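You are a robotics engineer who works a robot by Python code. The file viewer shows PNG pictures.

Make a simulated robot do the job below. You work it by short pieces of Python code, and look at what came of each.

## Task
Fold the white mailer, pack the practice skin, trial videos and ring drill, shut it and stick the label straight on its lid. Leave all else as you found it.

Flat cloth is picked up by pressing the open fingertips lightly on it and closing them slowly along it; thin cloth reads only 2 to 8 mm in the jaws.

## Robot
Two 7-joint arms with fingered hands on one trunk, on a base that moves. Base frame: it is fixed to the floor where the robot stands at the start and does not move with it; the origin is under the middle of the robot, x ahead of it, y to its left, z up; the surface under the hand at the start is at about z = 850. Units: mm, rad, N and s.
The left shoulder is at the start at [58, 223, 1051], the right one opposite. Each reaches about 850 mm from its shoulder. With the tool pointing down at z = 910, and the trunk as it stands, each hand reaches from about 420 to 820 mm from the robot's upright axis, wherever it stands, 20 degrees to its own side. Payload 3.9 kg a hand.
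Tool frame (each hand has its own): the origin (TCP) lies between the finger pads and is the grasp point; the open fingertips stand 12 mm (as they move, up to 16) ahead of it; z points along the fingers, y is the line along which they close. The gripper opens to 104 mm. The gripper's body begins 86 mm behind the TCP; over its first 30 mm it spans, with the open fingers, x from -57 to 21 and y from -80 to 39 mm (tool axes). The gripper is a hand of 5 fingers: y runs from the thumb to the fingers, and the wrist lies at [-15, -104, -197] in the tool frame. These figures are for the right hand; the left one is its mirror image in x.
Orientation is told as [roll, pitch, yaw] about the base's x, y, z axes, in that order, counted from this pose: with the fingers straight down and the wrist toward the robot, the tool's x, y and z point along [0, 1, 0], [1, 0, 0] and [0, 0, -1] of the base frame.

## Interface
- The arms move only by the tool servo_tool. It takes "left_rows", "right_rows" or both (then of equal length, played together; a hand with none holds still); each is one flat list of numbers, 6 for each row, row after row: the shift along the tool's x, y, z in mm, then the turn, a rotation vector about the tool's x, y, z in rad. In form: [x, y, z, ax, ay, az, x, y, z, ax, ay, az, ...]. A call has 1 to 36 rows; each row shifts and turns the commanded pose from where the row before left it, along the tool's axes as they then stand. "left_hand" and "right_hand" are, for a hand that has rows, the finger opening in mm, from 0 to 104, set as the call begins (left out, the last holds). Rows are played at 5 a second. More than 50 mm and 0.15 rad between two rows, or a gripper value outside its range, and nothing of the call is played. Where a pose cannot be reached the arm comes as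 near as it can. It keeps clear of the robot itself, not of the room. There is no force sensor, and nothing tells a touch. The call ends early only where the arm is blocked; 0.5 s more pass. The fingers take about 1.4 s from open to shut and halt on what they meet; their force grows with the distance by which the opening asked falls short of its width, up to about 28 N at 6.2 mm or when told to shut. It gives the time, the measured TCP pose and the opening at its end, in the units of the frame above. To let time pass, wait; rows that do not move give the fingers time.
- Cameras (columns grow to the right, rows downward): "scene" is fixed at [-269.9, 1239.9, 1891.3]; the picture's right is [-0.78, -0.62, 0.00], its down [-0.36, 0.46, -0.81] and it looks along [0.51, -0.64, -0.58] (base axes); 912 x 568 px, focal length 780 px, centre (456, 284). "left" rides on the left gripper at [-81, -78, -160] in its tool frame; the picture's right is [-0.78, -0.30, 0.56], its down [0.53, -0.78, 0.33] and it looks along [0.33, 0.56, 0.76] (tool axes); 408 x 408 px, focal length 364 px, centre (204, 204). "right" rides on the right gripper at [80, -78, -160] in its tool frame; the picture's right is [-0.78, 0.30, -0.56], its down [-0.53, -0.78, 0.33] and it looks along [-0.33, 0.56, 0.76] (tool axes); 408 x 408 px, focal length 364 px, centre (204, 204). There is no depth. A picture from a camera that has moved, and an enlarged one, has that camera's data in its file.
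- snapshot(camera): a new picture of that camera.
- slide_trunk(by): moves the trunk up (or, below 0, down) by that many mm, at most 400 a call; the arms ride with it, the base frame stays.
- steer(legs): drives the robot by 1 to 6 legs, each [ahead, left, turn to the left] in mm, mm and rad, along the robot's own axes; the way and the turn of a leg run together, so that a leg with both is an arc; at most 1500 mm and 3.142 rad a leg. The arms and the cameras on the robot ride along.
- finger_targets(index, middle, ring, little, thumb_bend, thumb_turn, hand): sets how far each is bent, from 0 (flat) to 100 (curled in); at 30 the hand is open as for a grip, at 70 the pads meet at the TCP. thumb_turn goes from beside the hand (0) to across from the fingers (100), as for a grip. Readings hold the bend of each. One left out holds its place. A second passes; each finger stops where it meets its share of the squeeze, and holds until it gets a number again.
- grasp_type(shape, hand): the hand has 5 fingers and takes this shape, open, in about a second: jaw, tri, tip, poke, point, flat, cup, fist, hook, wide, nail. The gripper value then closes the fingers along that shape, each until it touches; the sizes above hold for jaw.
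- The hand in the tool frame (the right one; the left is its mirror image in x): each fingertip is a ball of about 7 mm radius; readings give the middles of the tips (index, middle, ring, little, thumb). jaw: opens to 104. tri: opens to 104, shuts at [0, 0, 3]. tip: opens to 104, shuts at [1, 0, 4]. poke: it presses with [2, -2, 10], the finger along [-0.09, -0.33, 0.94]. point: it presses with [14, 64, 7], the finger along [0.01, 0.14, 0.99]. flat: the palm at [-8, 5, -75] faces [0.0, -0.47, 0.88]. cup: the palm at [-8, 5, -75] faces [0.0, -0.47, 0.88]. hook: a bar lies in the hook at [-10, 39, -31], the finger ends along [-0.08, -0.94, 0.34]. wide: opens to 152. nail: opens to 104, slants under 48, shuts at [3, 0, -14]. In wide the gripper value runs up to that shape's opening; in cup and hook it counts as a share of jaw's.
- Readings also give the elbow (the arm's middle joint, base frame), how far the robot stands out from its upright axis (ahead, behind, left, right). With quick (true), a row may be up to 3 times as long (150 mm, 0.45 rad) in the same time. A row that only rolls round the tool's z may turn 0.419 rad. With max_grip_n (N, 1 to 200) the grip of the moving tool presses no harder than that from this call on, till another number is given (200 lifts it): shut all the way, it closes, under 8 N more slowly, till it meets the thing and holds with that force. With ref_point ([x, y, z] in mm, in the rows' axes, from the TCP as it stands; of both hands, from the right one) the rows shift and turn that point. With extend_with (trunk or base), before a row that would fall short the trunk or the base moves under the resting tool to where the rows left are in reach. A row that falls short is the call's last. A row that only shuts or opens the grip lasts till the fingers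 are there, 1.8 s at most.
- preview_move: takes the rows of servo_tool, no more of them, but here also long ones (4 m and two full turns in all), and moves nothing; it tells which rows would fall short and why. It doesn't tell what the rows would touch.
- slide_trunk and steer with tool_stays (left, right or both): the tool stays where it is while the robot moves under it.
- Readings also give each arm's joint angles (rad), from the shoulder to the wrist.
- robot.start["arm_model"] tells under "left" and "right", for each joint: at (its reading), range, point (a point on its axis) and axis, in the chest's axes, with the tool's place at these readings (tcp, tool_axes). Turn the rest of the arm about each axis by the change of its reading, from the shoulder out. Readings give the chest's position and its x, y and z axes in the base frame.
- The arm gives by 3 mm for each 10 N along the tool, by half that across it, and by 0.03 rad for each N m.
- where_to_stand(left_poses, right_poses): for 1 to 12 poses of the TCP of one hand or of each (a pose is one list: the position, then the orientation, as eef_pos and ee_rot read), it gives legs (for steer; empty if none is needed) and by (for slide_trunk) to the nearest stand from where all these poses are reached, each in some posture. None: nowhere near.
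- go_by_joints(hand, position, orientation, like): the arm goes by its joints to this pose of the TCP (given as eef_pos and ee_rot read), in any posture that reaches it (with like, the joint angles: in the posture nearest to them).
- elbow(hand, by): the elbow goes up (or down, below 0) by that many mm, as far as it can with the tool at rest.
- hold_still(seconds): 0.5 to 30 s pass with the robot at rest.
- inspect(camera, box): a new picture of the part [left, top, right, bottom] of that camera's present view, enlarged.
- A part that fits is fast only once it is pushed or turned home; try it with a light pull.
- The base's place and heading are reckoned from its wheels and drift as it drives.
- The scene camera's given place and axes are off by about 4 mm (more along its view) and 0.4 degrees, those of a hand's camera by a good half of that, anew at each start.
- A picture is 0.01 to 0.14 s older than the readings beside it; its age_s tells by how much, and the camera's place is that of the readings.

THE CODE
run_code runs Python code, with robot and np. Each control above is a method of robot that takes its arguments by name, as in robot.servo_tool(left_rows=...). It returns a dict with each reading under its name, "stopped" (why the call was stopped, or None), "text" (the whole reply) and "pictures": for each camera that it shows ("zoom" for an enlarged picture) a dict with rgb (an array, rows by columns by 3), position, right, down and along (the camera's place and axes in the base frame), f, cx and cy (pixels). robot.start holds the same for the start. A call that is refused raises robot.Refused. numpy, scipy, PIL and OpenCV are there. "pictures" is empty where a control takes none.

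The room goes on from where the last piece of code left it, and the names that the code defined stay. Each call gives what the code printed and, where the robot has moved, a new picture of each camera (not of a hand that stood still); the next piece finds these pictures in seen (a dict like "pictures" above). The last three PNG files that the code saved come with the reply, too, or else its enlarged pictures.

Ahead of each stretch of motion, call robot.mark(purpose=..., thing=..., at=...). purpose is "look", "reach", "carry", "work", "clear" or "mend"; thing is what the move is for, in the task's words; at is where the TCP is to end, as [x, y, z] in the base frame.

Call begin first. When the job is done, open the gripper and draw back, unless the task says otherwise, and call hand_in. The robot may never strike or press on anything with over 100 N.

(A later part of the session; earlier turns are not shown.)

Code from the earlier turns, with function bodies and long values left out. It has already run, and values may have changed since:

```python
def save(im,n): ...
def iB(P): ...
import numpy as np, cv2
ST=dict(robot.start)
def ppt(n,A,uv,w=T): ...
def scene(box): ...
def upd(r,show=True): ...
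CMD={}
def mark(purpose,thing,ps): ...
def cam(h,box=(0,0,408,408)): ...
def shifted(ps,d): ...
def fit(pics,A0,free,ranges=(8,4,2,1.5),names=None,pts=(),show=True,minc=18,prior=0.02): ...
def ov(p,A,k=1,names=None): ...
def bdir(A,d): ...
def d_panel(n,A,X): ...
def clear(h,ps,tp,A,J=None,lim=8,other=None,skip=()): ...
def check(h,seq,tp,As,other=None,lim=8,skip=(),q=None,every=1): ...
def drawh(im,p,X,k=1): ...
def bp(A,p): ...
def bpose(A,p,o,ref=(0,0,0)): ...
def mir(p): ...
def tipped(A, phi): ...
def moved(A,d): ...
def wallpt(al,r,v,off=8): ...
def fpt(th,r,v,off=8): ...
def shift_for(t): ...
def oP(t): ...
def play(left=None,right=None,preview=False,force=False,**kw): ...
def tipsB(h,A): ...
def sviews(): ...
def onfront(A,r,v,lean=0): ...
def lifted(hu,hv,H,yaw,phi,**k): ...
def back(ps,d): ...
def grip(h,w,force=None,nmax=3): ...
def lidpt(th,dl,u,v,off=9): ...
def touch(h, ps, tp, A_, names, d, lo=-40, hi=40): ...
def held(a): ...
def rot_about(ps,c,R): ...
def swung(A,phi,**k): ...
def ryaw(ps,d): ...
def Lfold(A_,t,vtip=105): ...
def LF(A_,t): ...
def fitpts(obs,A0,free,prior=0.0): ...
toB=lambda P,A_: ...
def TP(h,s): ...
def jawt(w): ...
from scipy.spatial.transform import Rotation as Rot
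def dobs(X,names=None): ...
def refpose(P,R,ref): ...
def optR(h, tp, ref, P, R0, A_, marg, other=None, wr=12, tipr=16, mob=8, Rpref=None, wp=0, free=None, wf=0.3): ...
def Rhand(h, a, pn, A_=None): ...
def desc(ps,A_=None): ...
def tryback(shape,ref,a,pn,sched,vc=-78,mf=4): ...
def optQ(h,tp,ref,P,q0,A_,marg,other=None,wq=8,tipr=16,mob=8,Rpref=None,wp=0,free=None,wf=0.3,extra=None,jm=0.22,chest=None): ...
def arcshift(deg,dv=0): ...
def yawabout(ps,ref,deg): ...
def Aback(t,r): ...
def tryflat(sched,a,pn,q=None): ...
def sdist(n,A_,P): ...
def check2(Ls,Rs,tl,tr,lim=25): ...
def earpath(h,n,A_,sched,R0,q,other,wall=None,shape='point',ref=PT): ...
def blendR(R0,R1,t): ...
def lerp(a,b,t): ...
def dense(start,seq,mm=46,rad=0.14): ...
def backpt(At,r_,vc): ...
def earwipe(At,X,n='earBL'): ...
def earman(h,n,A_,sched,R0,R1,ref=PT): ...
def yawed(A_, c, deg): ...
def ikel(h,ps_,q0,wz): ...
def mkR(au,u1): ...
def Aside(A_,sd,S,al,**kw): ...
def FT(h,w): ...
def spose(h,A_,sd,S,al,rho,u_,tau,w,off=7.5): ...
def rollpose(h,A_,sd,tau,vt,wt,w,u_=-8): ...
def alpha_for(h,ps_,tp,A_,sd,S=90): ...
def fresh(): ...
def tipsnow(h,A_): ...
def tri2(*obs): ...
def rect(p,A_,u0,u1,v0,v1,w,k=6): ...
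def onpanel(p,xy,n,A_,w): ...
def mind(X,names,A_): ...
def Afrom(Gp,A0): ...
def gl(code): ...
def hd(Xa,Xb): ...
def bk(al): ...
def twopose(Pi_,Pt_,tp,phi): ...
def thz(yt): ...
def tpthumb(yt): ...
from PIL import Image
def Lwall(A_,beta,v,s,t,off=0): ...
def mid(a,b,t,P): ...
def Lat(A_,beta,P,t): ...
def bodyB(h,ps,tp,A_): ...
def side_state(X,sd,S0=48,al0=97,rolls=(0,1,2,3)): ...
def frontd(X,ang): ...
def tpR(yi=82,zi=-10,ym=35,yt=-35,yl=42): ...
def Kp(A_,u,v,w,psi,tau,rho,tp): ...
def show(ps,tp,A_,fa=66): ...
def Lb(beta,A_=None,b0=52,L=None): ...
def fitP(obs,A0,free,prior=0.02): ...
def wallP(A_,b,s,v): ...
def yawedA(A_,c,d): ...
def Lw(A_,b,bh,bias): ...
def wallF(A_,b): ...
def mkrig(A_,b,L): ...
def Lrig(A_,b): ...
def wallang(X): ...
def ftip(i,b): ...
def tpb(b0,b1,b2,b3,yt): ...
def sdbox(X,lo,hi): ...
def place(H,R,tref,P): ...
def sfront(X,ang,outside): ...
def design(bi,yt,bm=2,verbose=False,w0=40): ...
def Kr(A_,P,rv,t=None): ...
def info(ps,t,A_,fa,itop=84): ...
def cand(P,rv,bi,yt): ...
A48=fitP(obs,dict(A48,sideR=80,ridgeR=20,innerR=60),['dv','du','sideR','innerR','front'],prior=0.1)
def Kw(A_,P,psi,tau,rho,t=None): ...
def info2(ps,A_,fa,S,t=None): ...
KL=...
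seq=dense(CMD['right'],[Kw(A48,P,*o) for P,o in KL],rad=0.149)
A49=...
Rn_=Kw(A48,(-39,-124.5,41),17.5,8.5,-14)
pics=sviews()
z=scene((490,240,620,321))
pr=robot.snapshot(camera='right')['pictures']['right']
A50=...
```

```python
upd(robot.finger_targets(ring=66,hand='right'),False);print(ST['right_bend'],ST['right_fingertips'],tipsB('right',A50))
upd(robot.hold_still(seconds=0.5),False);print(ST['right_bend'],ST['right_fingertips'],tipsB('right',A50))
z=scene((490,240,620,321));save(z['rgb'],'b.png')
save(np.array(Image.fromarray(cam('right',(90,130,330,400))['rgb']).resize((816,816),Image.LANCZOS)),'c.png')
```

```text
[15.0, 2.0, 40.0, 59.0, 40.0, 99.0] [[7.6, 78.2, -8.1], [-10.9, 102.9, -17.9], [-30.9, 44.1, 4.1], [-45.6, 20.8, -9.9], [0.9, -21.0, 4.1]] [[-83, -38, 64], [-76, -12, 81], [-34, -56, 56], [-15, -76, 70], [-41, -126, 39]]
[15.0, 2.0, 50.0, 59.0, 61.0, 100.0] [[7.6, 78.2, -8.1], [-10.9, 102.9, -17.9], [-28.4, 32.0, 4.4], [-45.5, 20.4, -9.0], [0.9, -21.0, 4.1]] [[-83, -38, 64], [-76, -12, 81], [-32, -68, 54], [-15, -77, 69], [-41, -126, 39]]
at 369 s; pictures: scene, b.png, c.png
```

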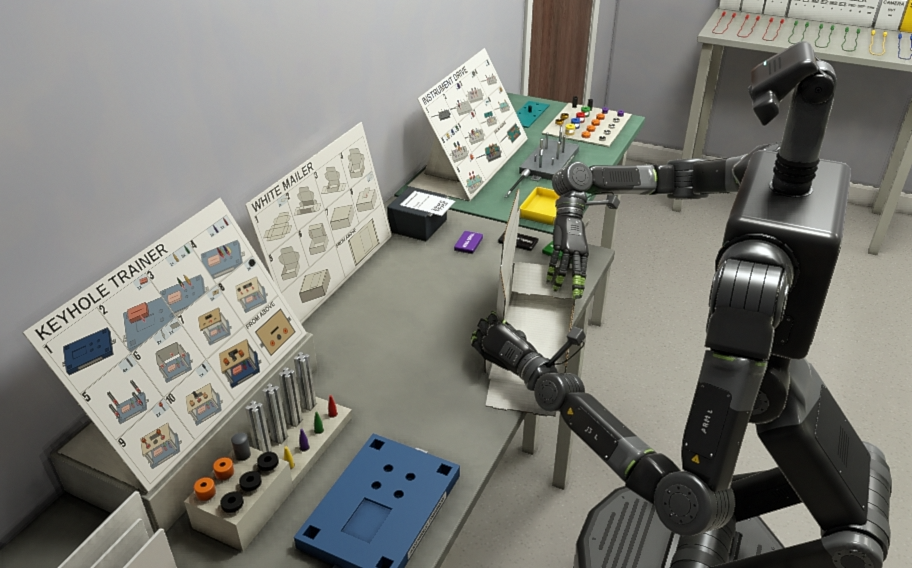

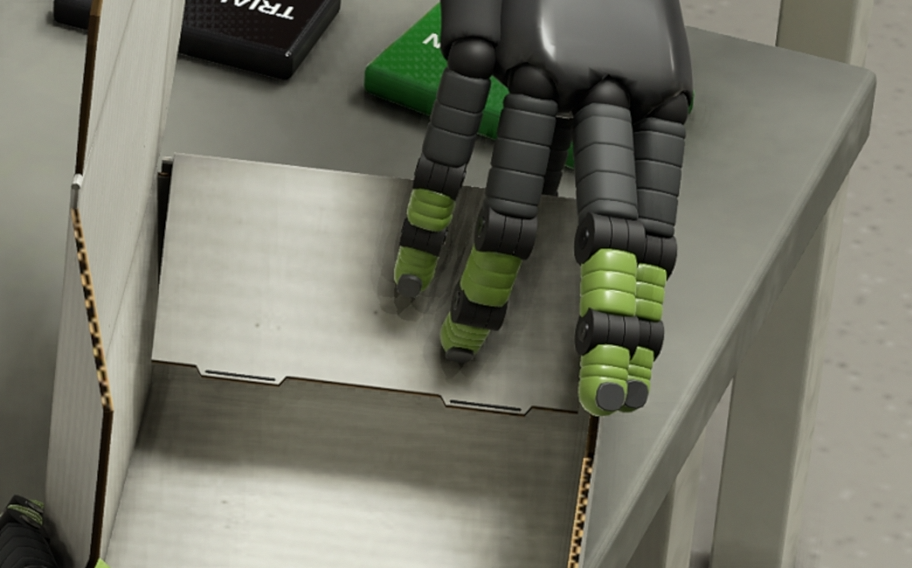

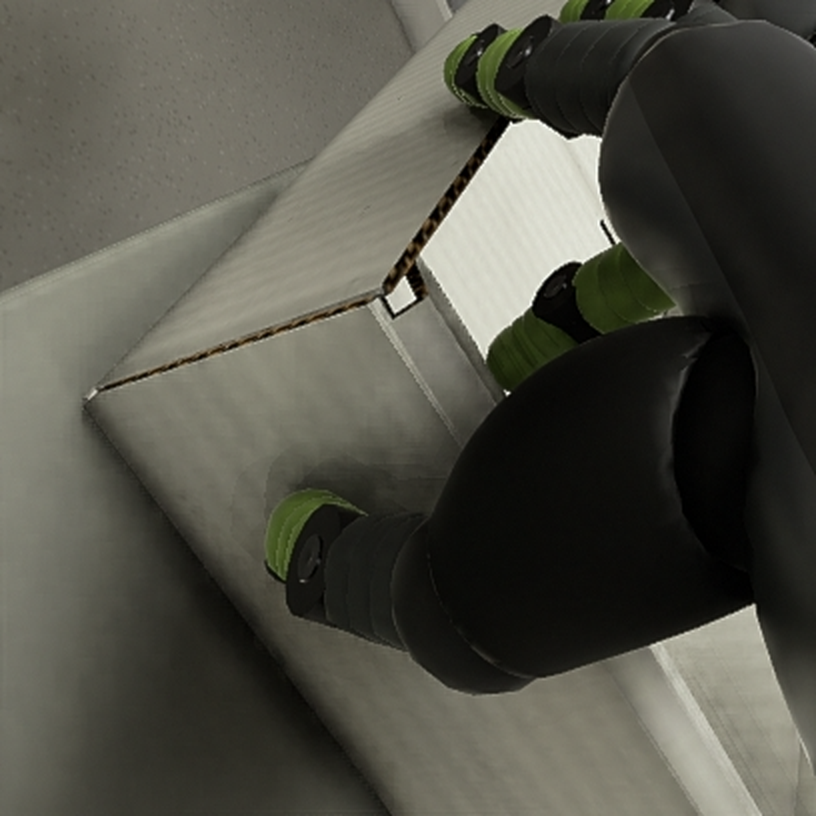

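```python
upd(robot.finger_targets(ring=74,hand='right'),False);print(ST['right_bend'],ST['right_fingertips'],tipsB('right',A50))
z=scene((490,240,620,321));save(z['rgb'],'b.png')
save(np.array(Image.fromarray(cam('right',(90,130,330,400))['rgb']).resize((816,816),Image.LANCZOS)),'c.png')
fresh();print(ST['t'],ST['right_bend'],ST['right_fingertips'],tipsB('right',A50))
```

```text
[16.0, 2.0, 59.0, 59.0, 61.0, 100.0] [[6.7, 77.9, -7.3], [-10.9, 102.9, -17.9], [-27.7, 20.4, 1.1], [-45.5, 20.4, -9.0], [0.9, -20.5, 2.9]] [[-82, -38, 63], [-76, -12, 81], [-29, -79, 55], [-15, -76, 69], [-42, -125, 40]]
369.7 [16.0, 2.0, 59.0, 59.0, 61.0, 100.0] [[6.7, 77.9, -7.3], [-10.9, 102.9, -17.9], [-27.7, 20.4, 1.1], [-45.5, 20.4, -9.0], [0.9, -20.5, 2.9]] [[-82, -38, 63], [-76, -12, 81], [-29, -79, 55], [-15, -76, 69], [-42, -125, 40]]
at 370 s; pictures: scene, b.png, c.png
```

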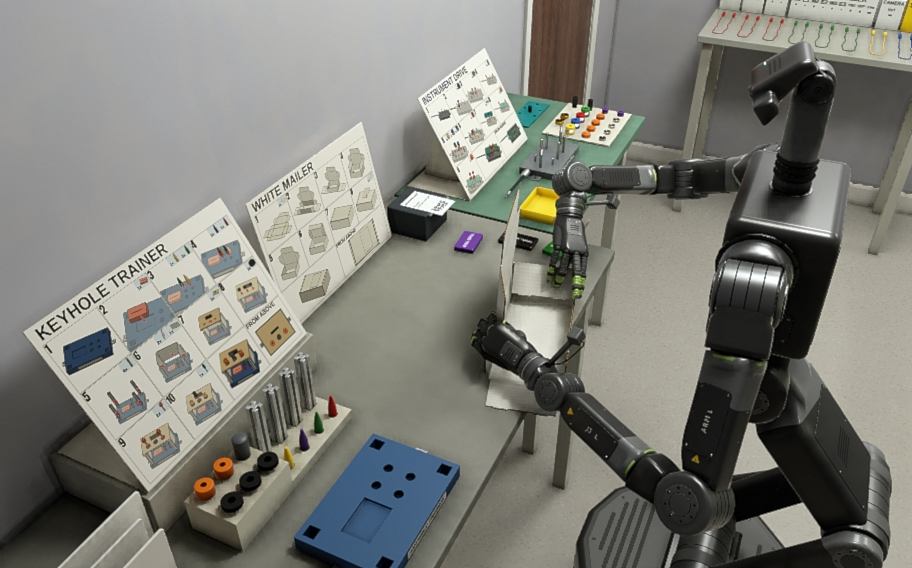

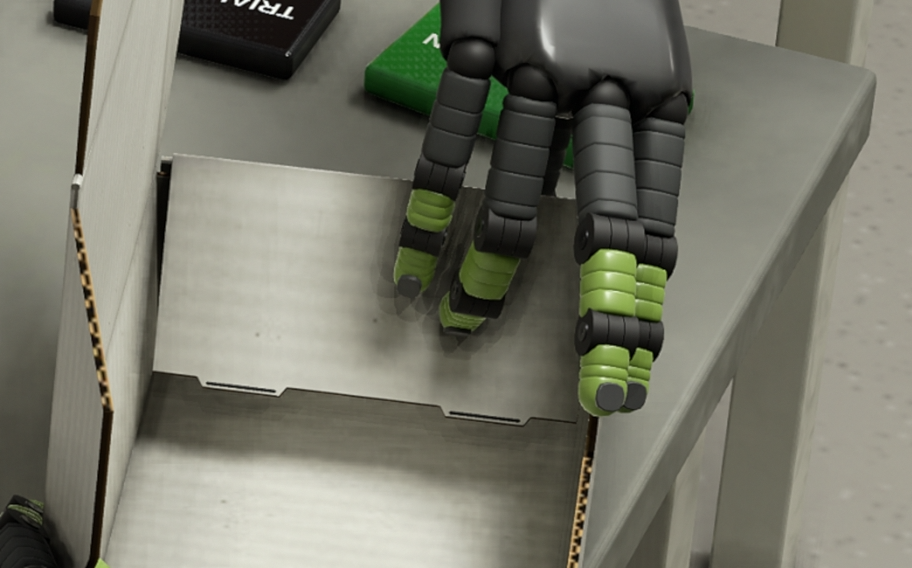

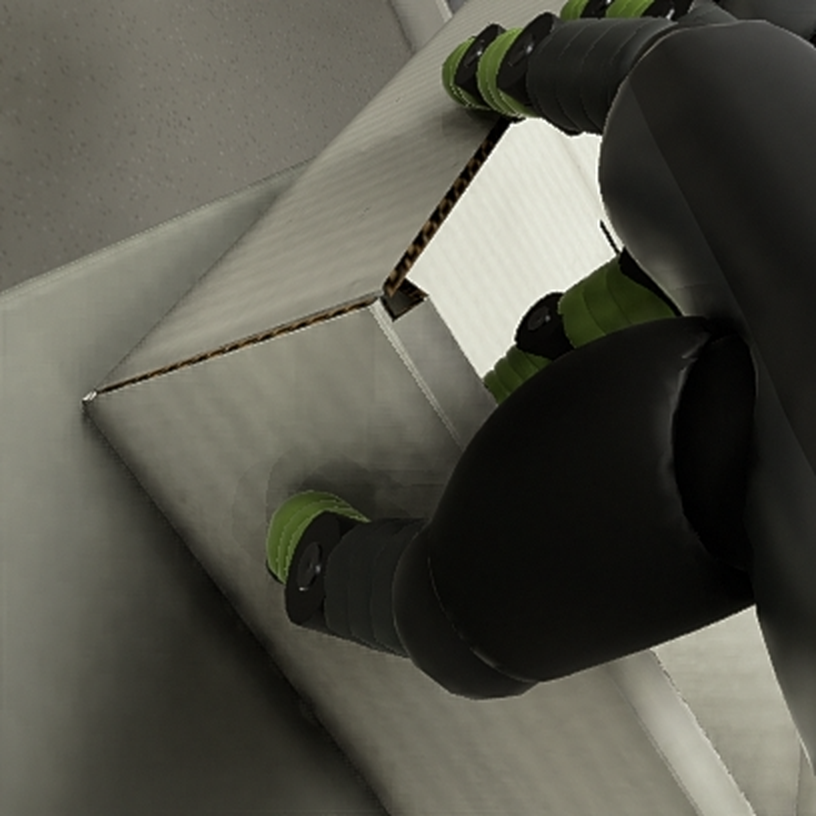

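```python
tp=np.array(ST['right_fingertips']);tk=tp.copy();tk[4]=[0.8,-20.7,3.0]
Rn2=Kw(A48,(-39,-124.5,40),20,8,-3,tk)
for ps in (CMD['right'],Rn2): print(toB(np.array([iB(ps[0]+ps[1]@x) for x in tp]),A50).round().astype(int).tolist())
play(right=[lerp(CMD['right'],Rn2,0.5),Rn2])
upd(robot.finger_targets(ring=82,hand='right'),False);print(ST['right_bend'],ST['right_fingertips'],tipsB('right',A50))
z=scene((490,240,620,321));save(z['rgb'],'b.png')
save(np.array(Image.fromarray(cam('right',(90,130,330,400))['rgb']).resize((816,816),Image.LANCZOS)),'c.png')
```

```text
[[-83, -38, 64], [-77, -11, 82], [-31, -79, 56], [-16, -76, 70], [-43, -126, 41]]
[[-83, -38, 64], [-75, -10, 78], [-31, -78, 49], [-14, -74, 60], [-43, -126, 40]]
NOTE ["right joints allow a turn about the tool's z of: [2.618, -2.094]"]
t 370.7
left [-59.1  58.8  67.5] fingers 2.2  err [-0.6  1.3  1.3] [ 0.7 -0.2 -0.4] q [-0.05  0.6  -0.37  1.97  0.02 -0.02  1.47] elb [-503.  338.   66.]
right [-122.7 -155.8   45.9] fingers 84.1  err [ 3.1 -1.2  0. ] [ 0.6 -0.   0.2] q [ 0.97  0.62 -1.    1.61  1.83 -1.51 -1.35] elb [-270. -465.  184.]
[17.0, 2.0, 69.0, 59.0, 49.0, 100.0] [[6.1, 77.2, -7.3], [-10.9, 102.9, -17.9], [-27.5, 9.8, -2.2], [-45.5, 20.4, -9.0], [-0.2, -20.1, 3.3]] [[-80, -40, 64], [-73, -12, 79], [-25, -91, 51], [-12, -76, 60], [-40, -127, 40]]
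at 372 s; pictures: scene, right, b.png, c.png
```

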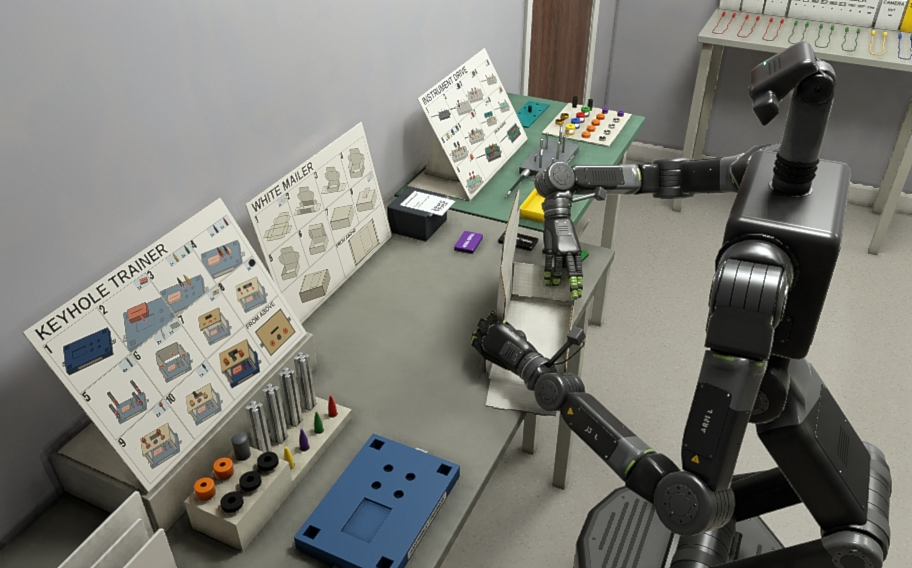

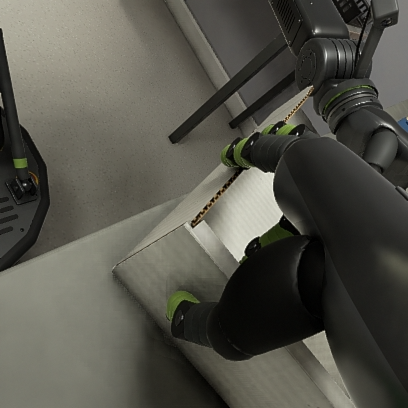

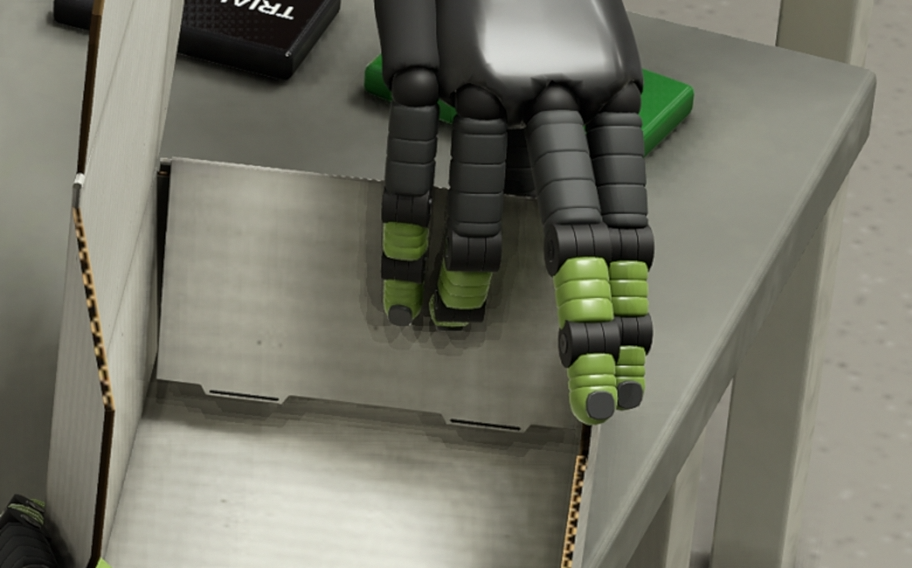

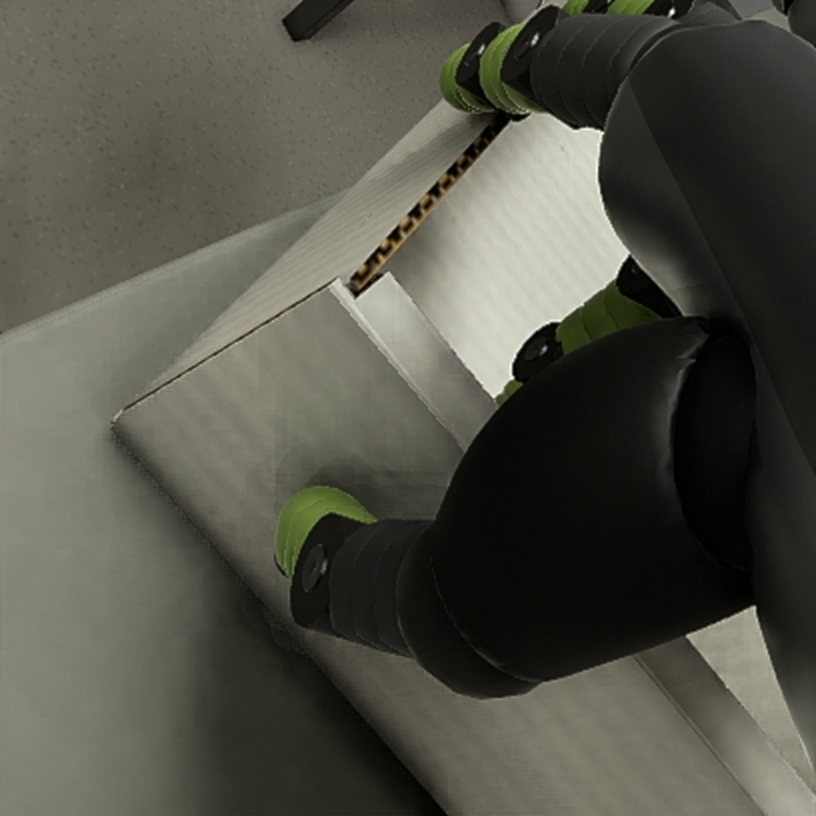

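```python
upd(robot.finger_targets(ring=88,hand='right'),False);print(ST['right_bend'],ST['right_fingertips'],tipsB('right',A50))
z=scene((490,240,620,321));save(z['rgb'],'b.png')
save(np.array(Image.fromarray(cam('right',(90,130,330,400))['rgb']).resize((816,816),Image.LANCZOS)),'c.png')
```

```text
[19.0, 2.0, 72.0, 59.0, 49.0, 100.0] [[7.3, 76.5, -6.0], [-11.4, 103.8, -16.3], [-27.5, 3.9, -5.0], [-45.5, 20.4, -9.0], [-0.2, -20.1, 3.3]] [[-81, -41, 62], [-73, -11, 77], [-23, -97, 53], [-12, -76, 60], [-40, -127, 39]]
at 373 s; pictures: scene, b.png, c.png
```

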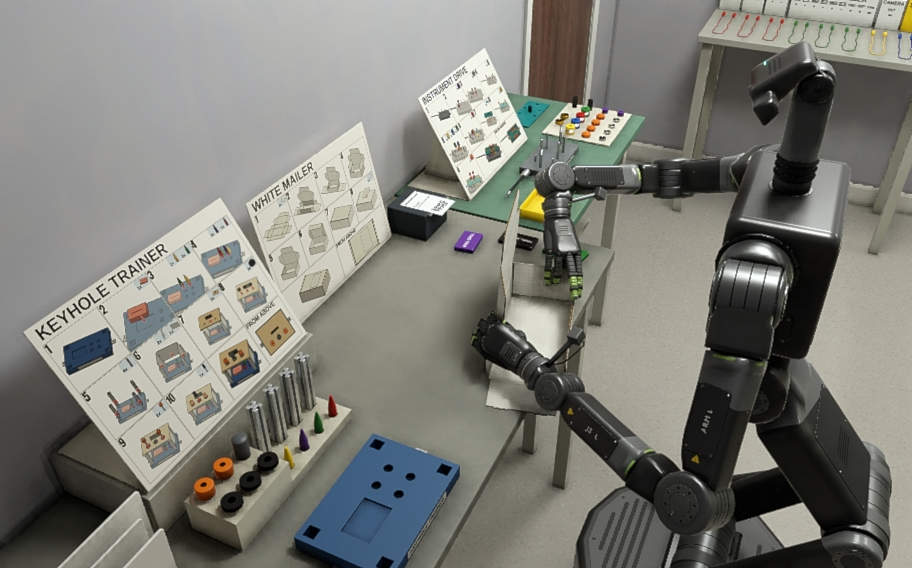

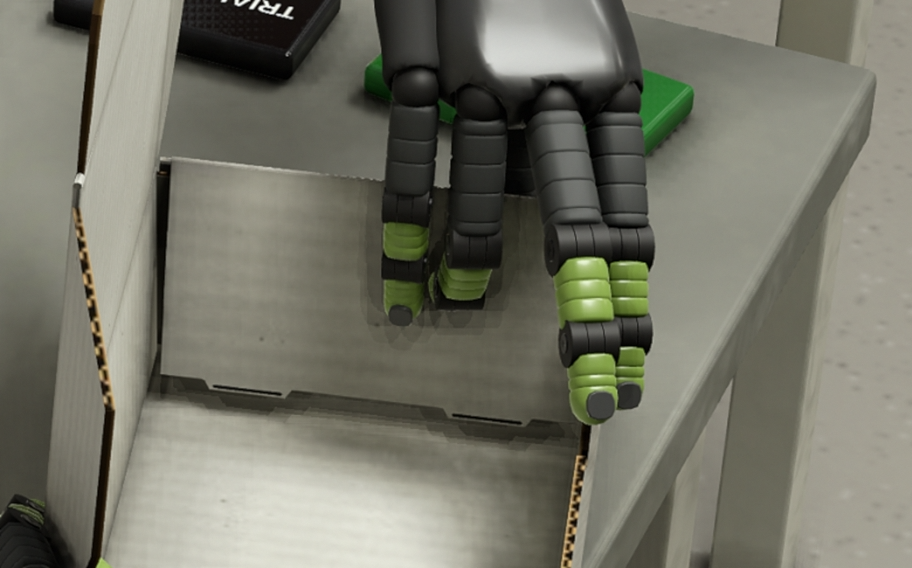

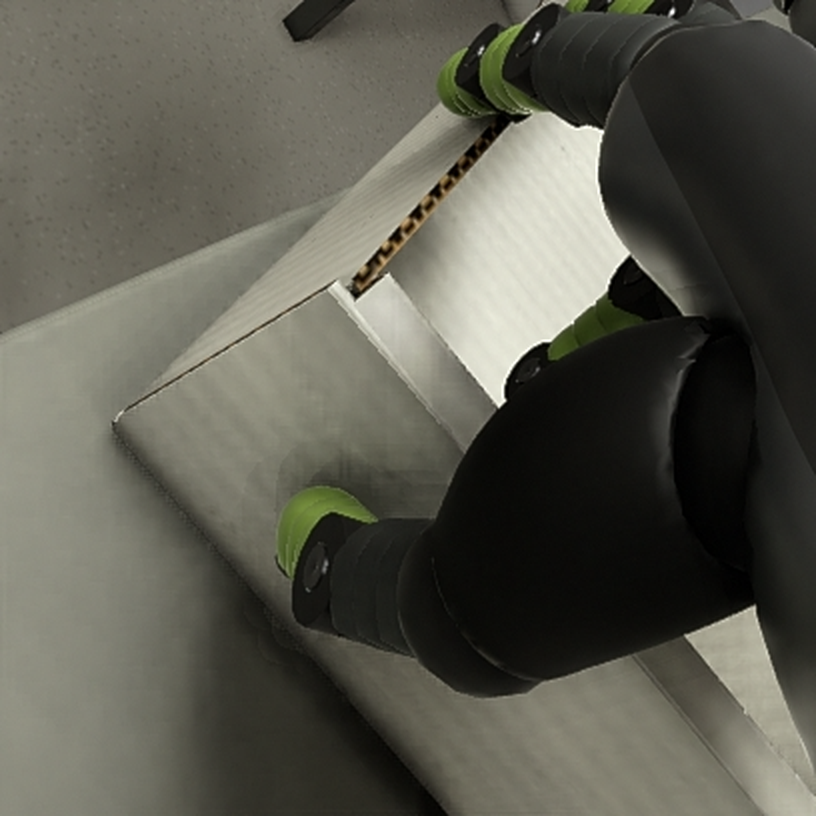

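```python
upd(robot.hold_still(seconds=1.2),False);print(ST['right_bend'],ST['right_fingertips'],tipsB('right',A50))
z=scene((490,240,620,321));save(z['rgb'],'b.png')
save(np.array(Image.fromarray(cam('right',(90,130,330,400))['rgb']).resize((816,816),Image.LANCZOS)),'c.png')
```

```text
[19.0, 2.0, 72.0, 59.0, 49.0, 100.0] [[7.3, 76.5, -6.0], [-11.4, 103.8, -16.3], [-27.5, 3.9, -5.0], [-45.5, 20.4, -9.0], [-0.2, -20.1, 3.3]] [[-81, -41, 62], [-73, -11, 77], [-23, -97, 53], [-12, -76, 60], [-40, -127, 39]]
at 374 s; pictures: scene, b.png, c.png
```

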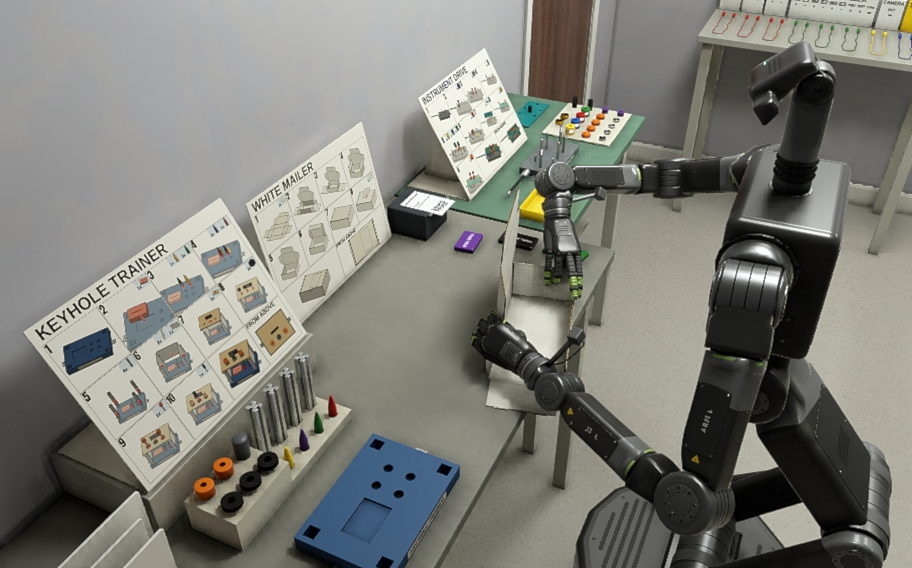

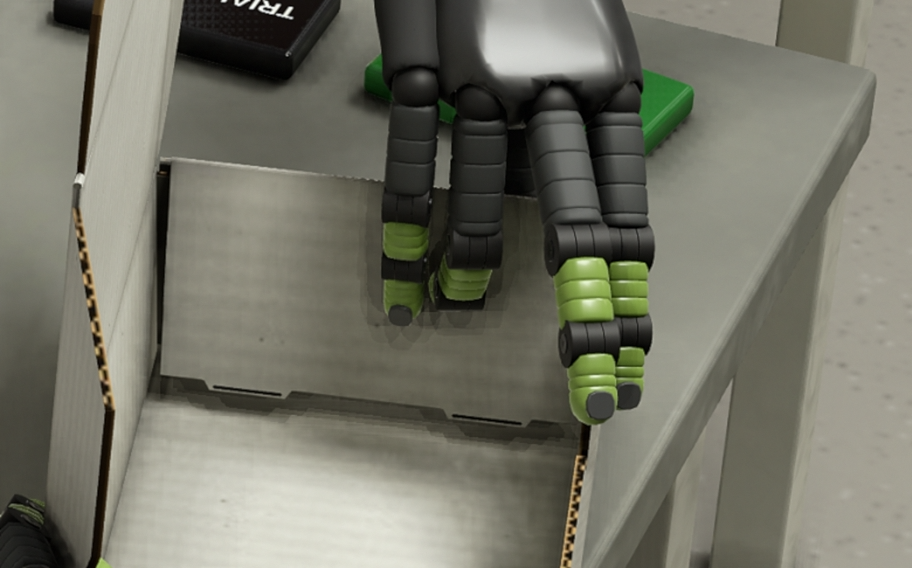

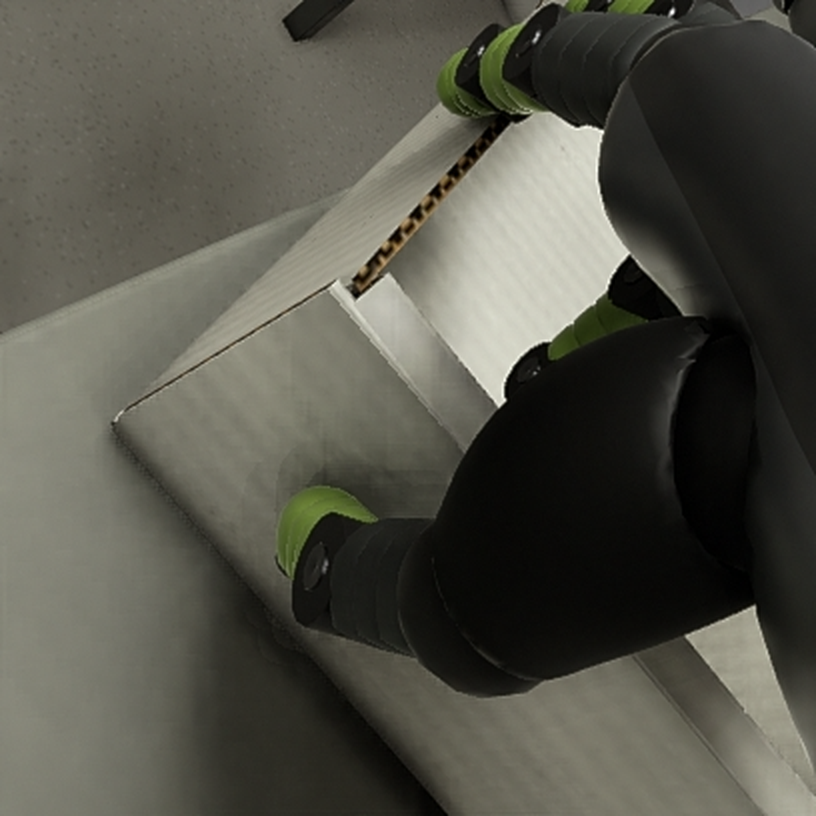

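```python
upd(robot.finger_targets(ring=92,thumb_bend=68,hand='right'));print(ST['right_bend'],ST['right_fingertips'],tipsB('right',A50))
z=scene((490,240,620,321));save(z['rgb'],'b.png')
save(np.array(Image.fromarray(cam('right',(90,130,330,400))['rgb']).resize((816,816),Image.LANCZOS)),'c.png')
```

```text
t 374.7
left [-58.9  58.5  66.6] fingers 2.2  err [-0.5  1.1  0.4] [ 0.7 -0.2 -0.4] q [-0.05  0.6  -0.37  1.97  0.02 -0.02  1.47] elb [-503.  336.   61.]
right [-123.1 -155.9   46. ] fingers 81.6  err [ 2.6 -1.3  0.1] [ 0.2 -0.2  0.5] q [ 0.97  0.62 -1.    1.61  1.83 -1.51 -1.35] elb [-266. -464.  188.]
[20.0, 2.0, 75.0, 59.0, 47.0, 100.0] [[6.2, 73.8, -4.9], [-10.3, 103.7, -16.1], [-26.4, -3.2, -9.9], [-45.5, 20.4, -9.0], [0.0, -21.3, 2.4]] [[-79, -43, 61], [-74, -11, 77], [-22, -104, 57], [-12, -75, 60], [-40, -128, 41]]
at 375 s; pictures: scene, b.png, c.png
```

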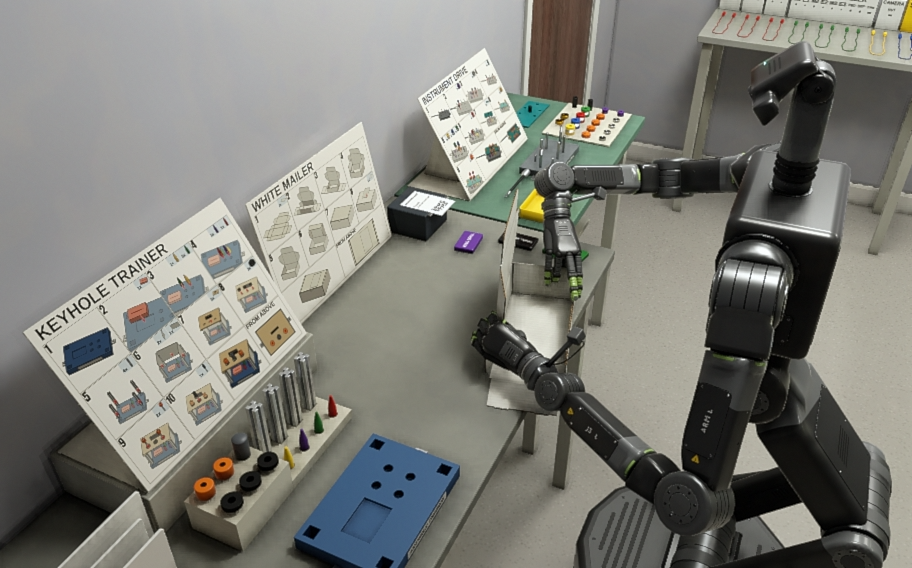

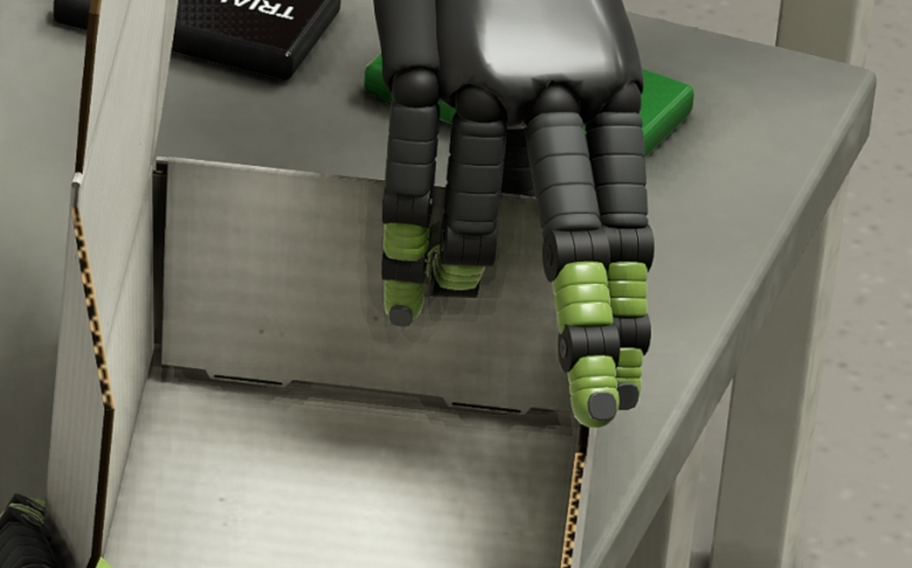

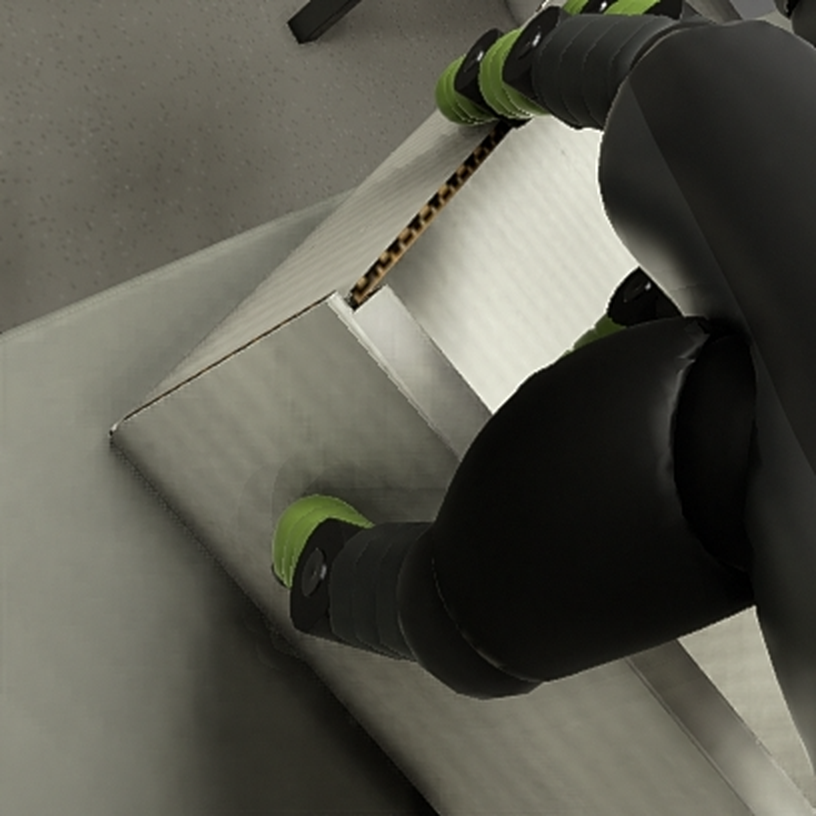

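```python
upd(robot.hold_still(seconds=1.0));print(ST['right_bend'],ST['right_fingertips'],tipsB('right',A50))
z=scene((490,240,620,321));save(z['rgb'],'b.png')
save(np.array(Image.fromarray(cam('right',(90,130,330,400))['rgb']).resize((816,816),Image.LANCZOS)),'c.png')
save(np.array(Image.fromarray(cam('left',(300,220,408,408))['rgb'])),'a.png')
```

```text
t 375.8
left [-58.9  58.5  66.6] fingers 2.2  err [-0.5  1.1  0.4] [ 0.7 -0.2 -0.4] q [-0.05  0.6  -0.37  1.97  0.02 -0.02  1.47] elb [-503.  336.   61.]
right [-122.9 -155.8   45.9] fingers 81.4  err [ 2.8 -1.3  0. ] [ 0.3 -0.   0.5] q [ 0.97  0.62 -1.    1.61  1.83 -1.51 -1.35] elb [-266. -464.  188.]
[20.0, 2.0, 75.0, 59.0, 47.0, 100.0] [[7.1, 73.9, -4.5], [-10.3, 103.7, -16.1], [-26.4, -2.8, -9.4], [-45.5, 20.4, -9.0], [0.0, -21.3, 2.4]] [[-80, -43, 61], [-74, -11, 77], [-22, -103, 56], [-12, -75, 60], [-40, -128, 40]]
at 376 s; pictures: scene, b.png, c.png, a.png
```

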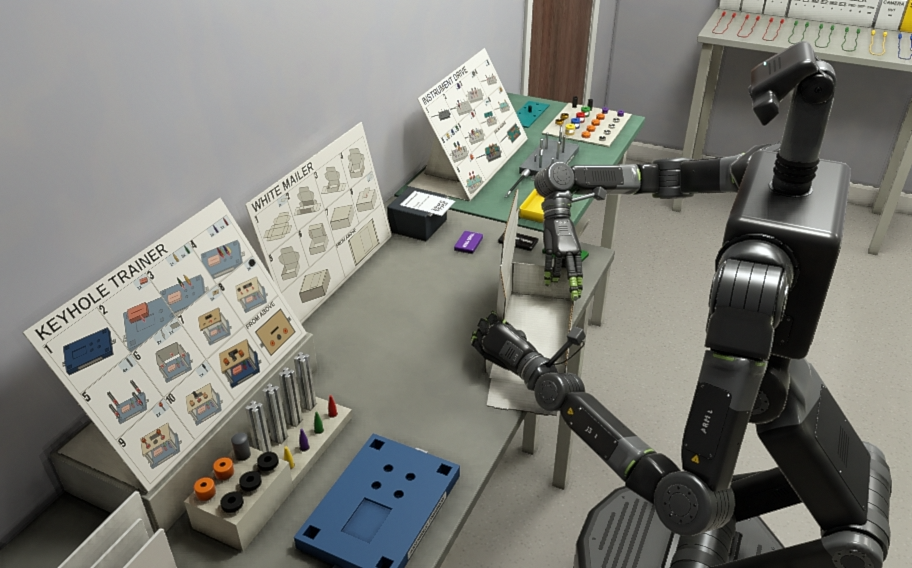

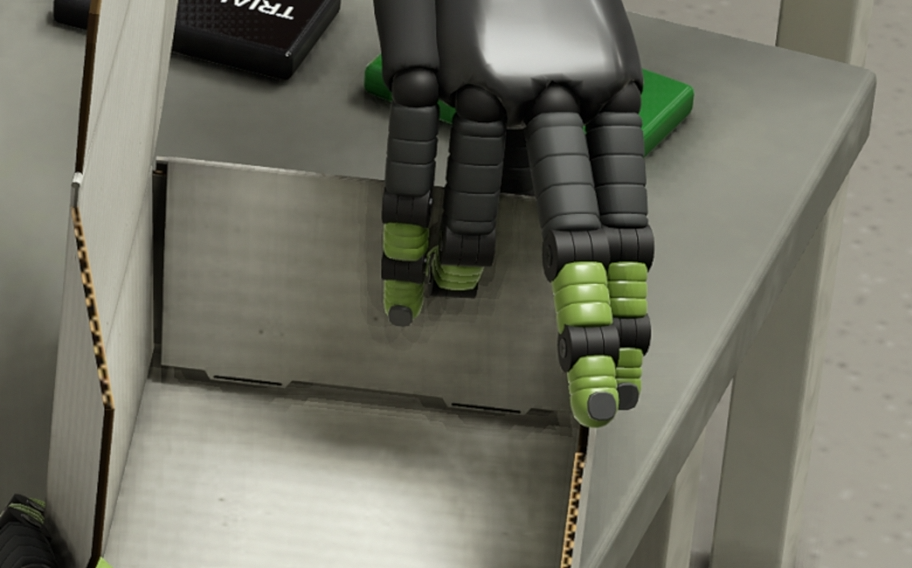

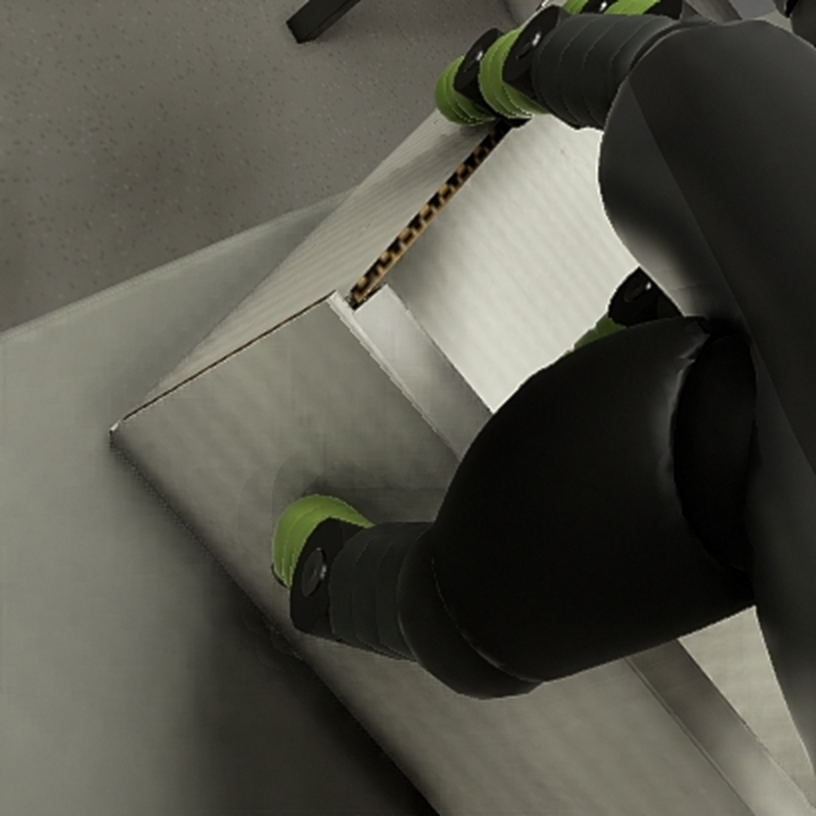

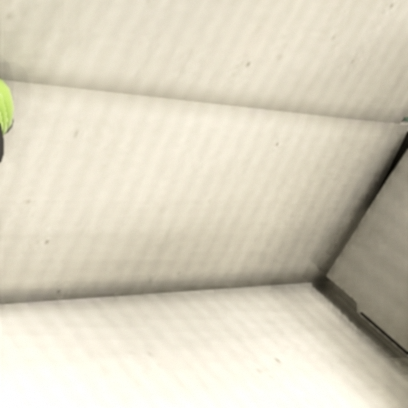

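```python
tp=np.array(ST['right_fingertips']);Rc=CMD['right'];Pr=iB(Rc[0]+Rc[1]@tp[2])
def dn(Rc,d,t): return shifted(rot_about(Rc,Pr,Rot.from_rotvec(bdir(A50,(1,0,0))*np.radians(t)).as_matrix()),(0,0,-d))
seq=[dn(Rc,4,1.5),dn(Rc,8,3)]
print(toB(np.array([iB(seq[-1][0]+seq[-1][1]@x) for x in tp]),A50).round().astype(int).tolist())
mark('work','white mailer right inner wall',seq[-1])
play(right=seq);print(ST['right_bend'],ST['right_fingertips'],tipsB('right',A50))
z=scene((490,240,620,321));save(z['rgb'],'b.png')
save(np.array(Image.fromarray(cam('right',(90,130,330,400))['rgb']).resize((816,816),Image.LANCZOS)),'c.png')
```

```text
[[-82, -41, 55], [-76, -10, 74], [-24, -102, 48], [-14, -74, 53], [-42, -125, 31]]
NOTE ["right joints allow a turn about the tool's z of: [3.665, -2.094]"]
t 376.7
left [-59.1  58.5  66.6] fingers 2.2  err [-0.7  1.   0.4] [ 0.7 -0.2 -0.4] q [-0.05  0.6  -0.37  1.96  0.02 -0.02  1.48] elb [-506.  335.   65.]
right [-123.5 -154.7   41.2] fingers 82.6  err [ 2.4 -0.6  3.6] [ 0.3 -0.1  0.3] q [ 0.94  0.62 -0.98  1.59  1.86 -1.5  -1.4 ] elb [-276. -465.  178.]
[20.0, 2.0, 75.0, 59.0, 47.0, 100.0] [[6.7, 74.9, -5.5], [-10.5, 103.8, -16.9], [-26.7, -3.2, -9.8], [-45.5, 20.4, -9.0], [0.0, -21.3, 2.4]] [[-80, -42, 60], [-74, -12, 78], [-21, -103, 52], [-12, -75, 57], [-40, -126, 35]]
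at 377 s; pictures: scene, right, b.png, c.png
```

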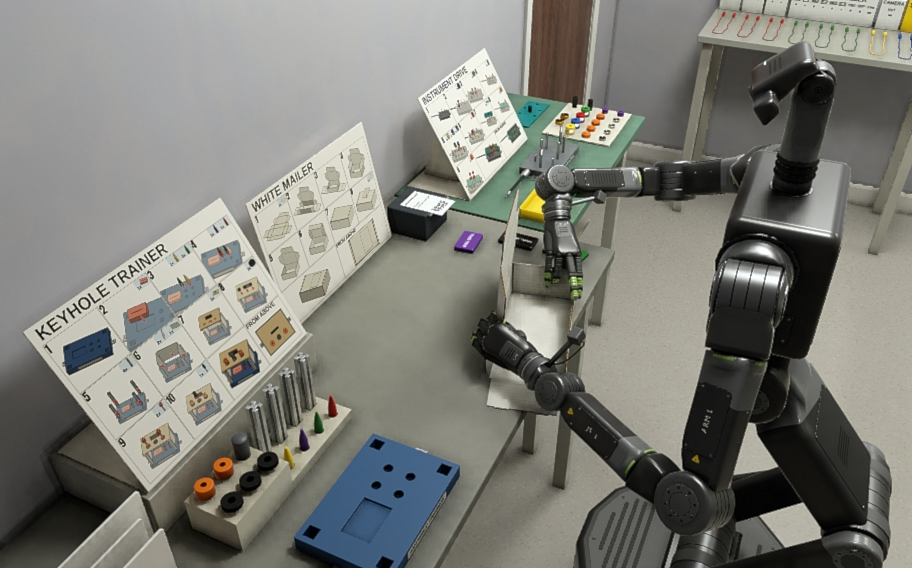

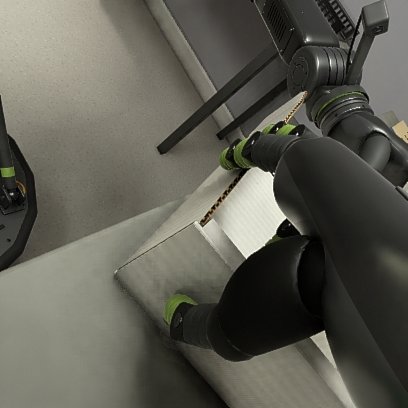

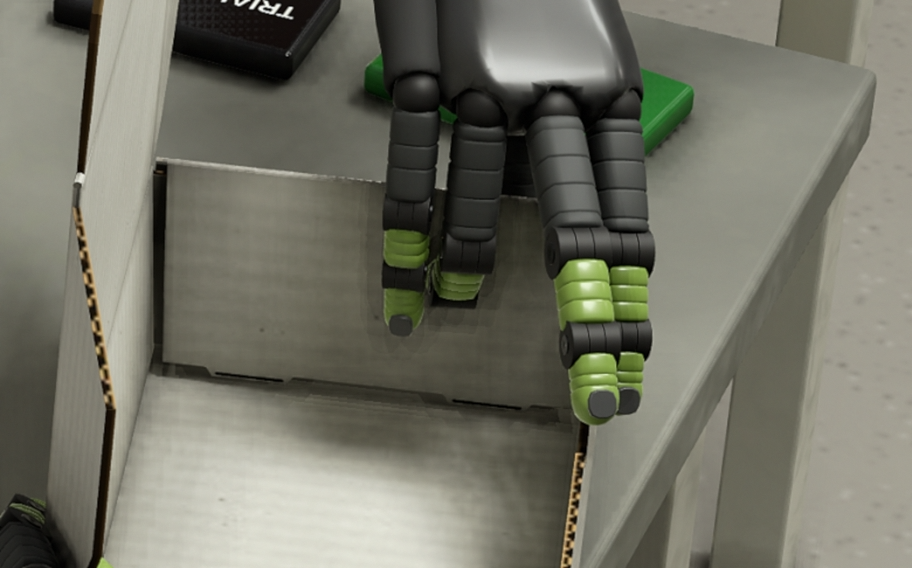

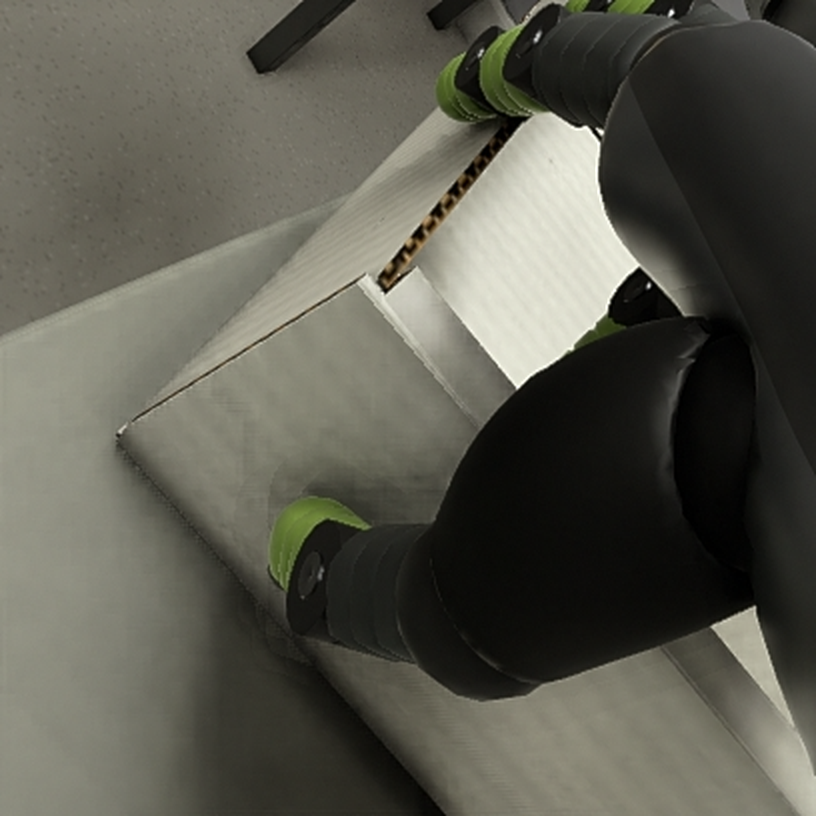

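```python
from PIL import ImageOps
z=scene((505,283,581,307));im=z['rgb'].astype(float);im=np.clip((im/255)**0.6*255*1.1,0,255).astype(np.uint8);save(im,'b.png')
l=cam('left',(350,320,408,408));im=l['rgb'].astype(float);im=np.clip((im/255)**0.7*255,0,255).astype(np.uint8);save(np.array(Image.fromarray(im).resize((816,816),Image.LANCZOS)),'a.png')
```

```text
at 377 s; pictures: b.png, a.png
```

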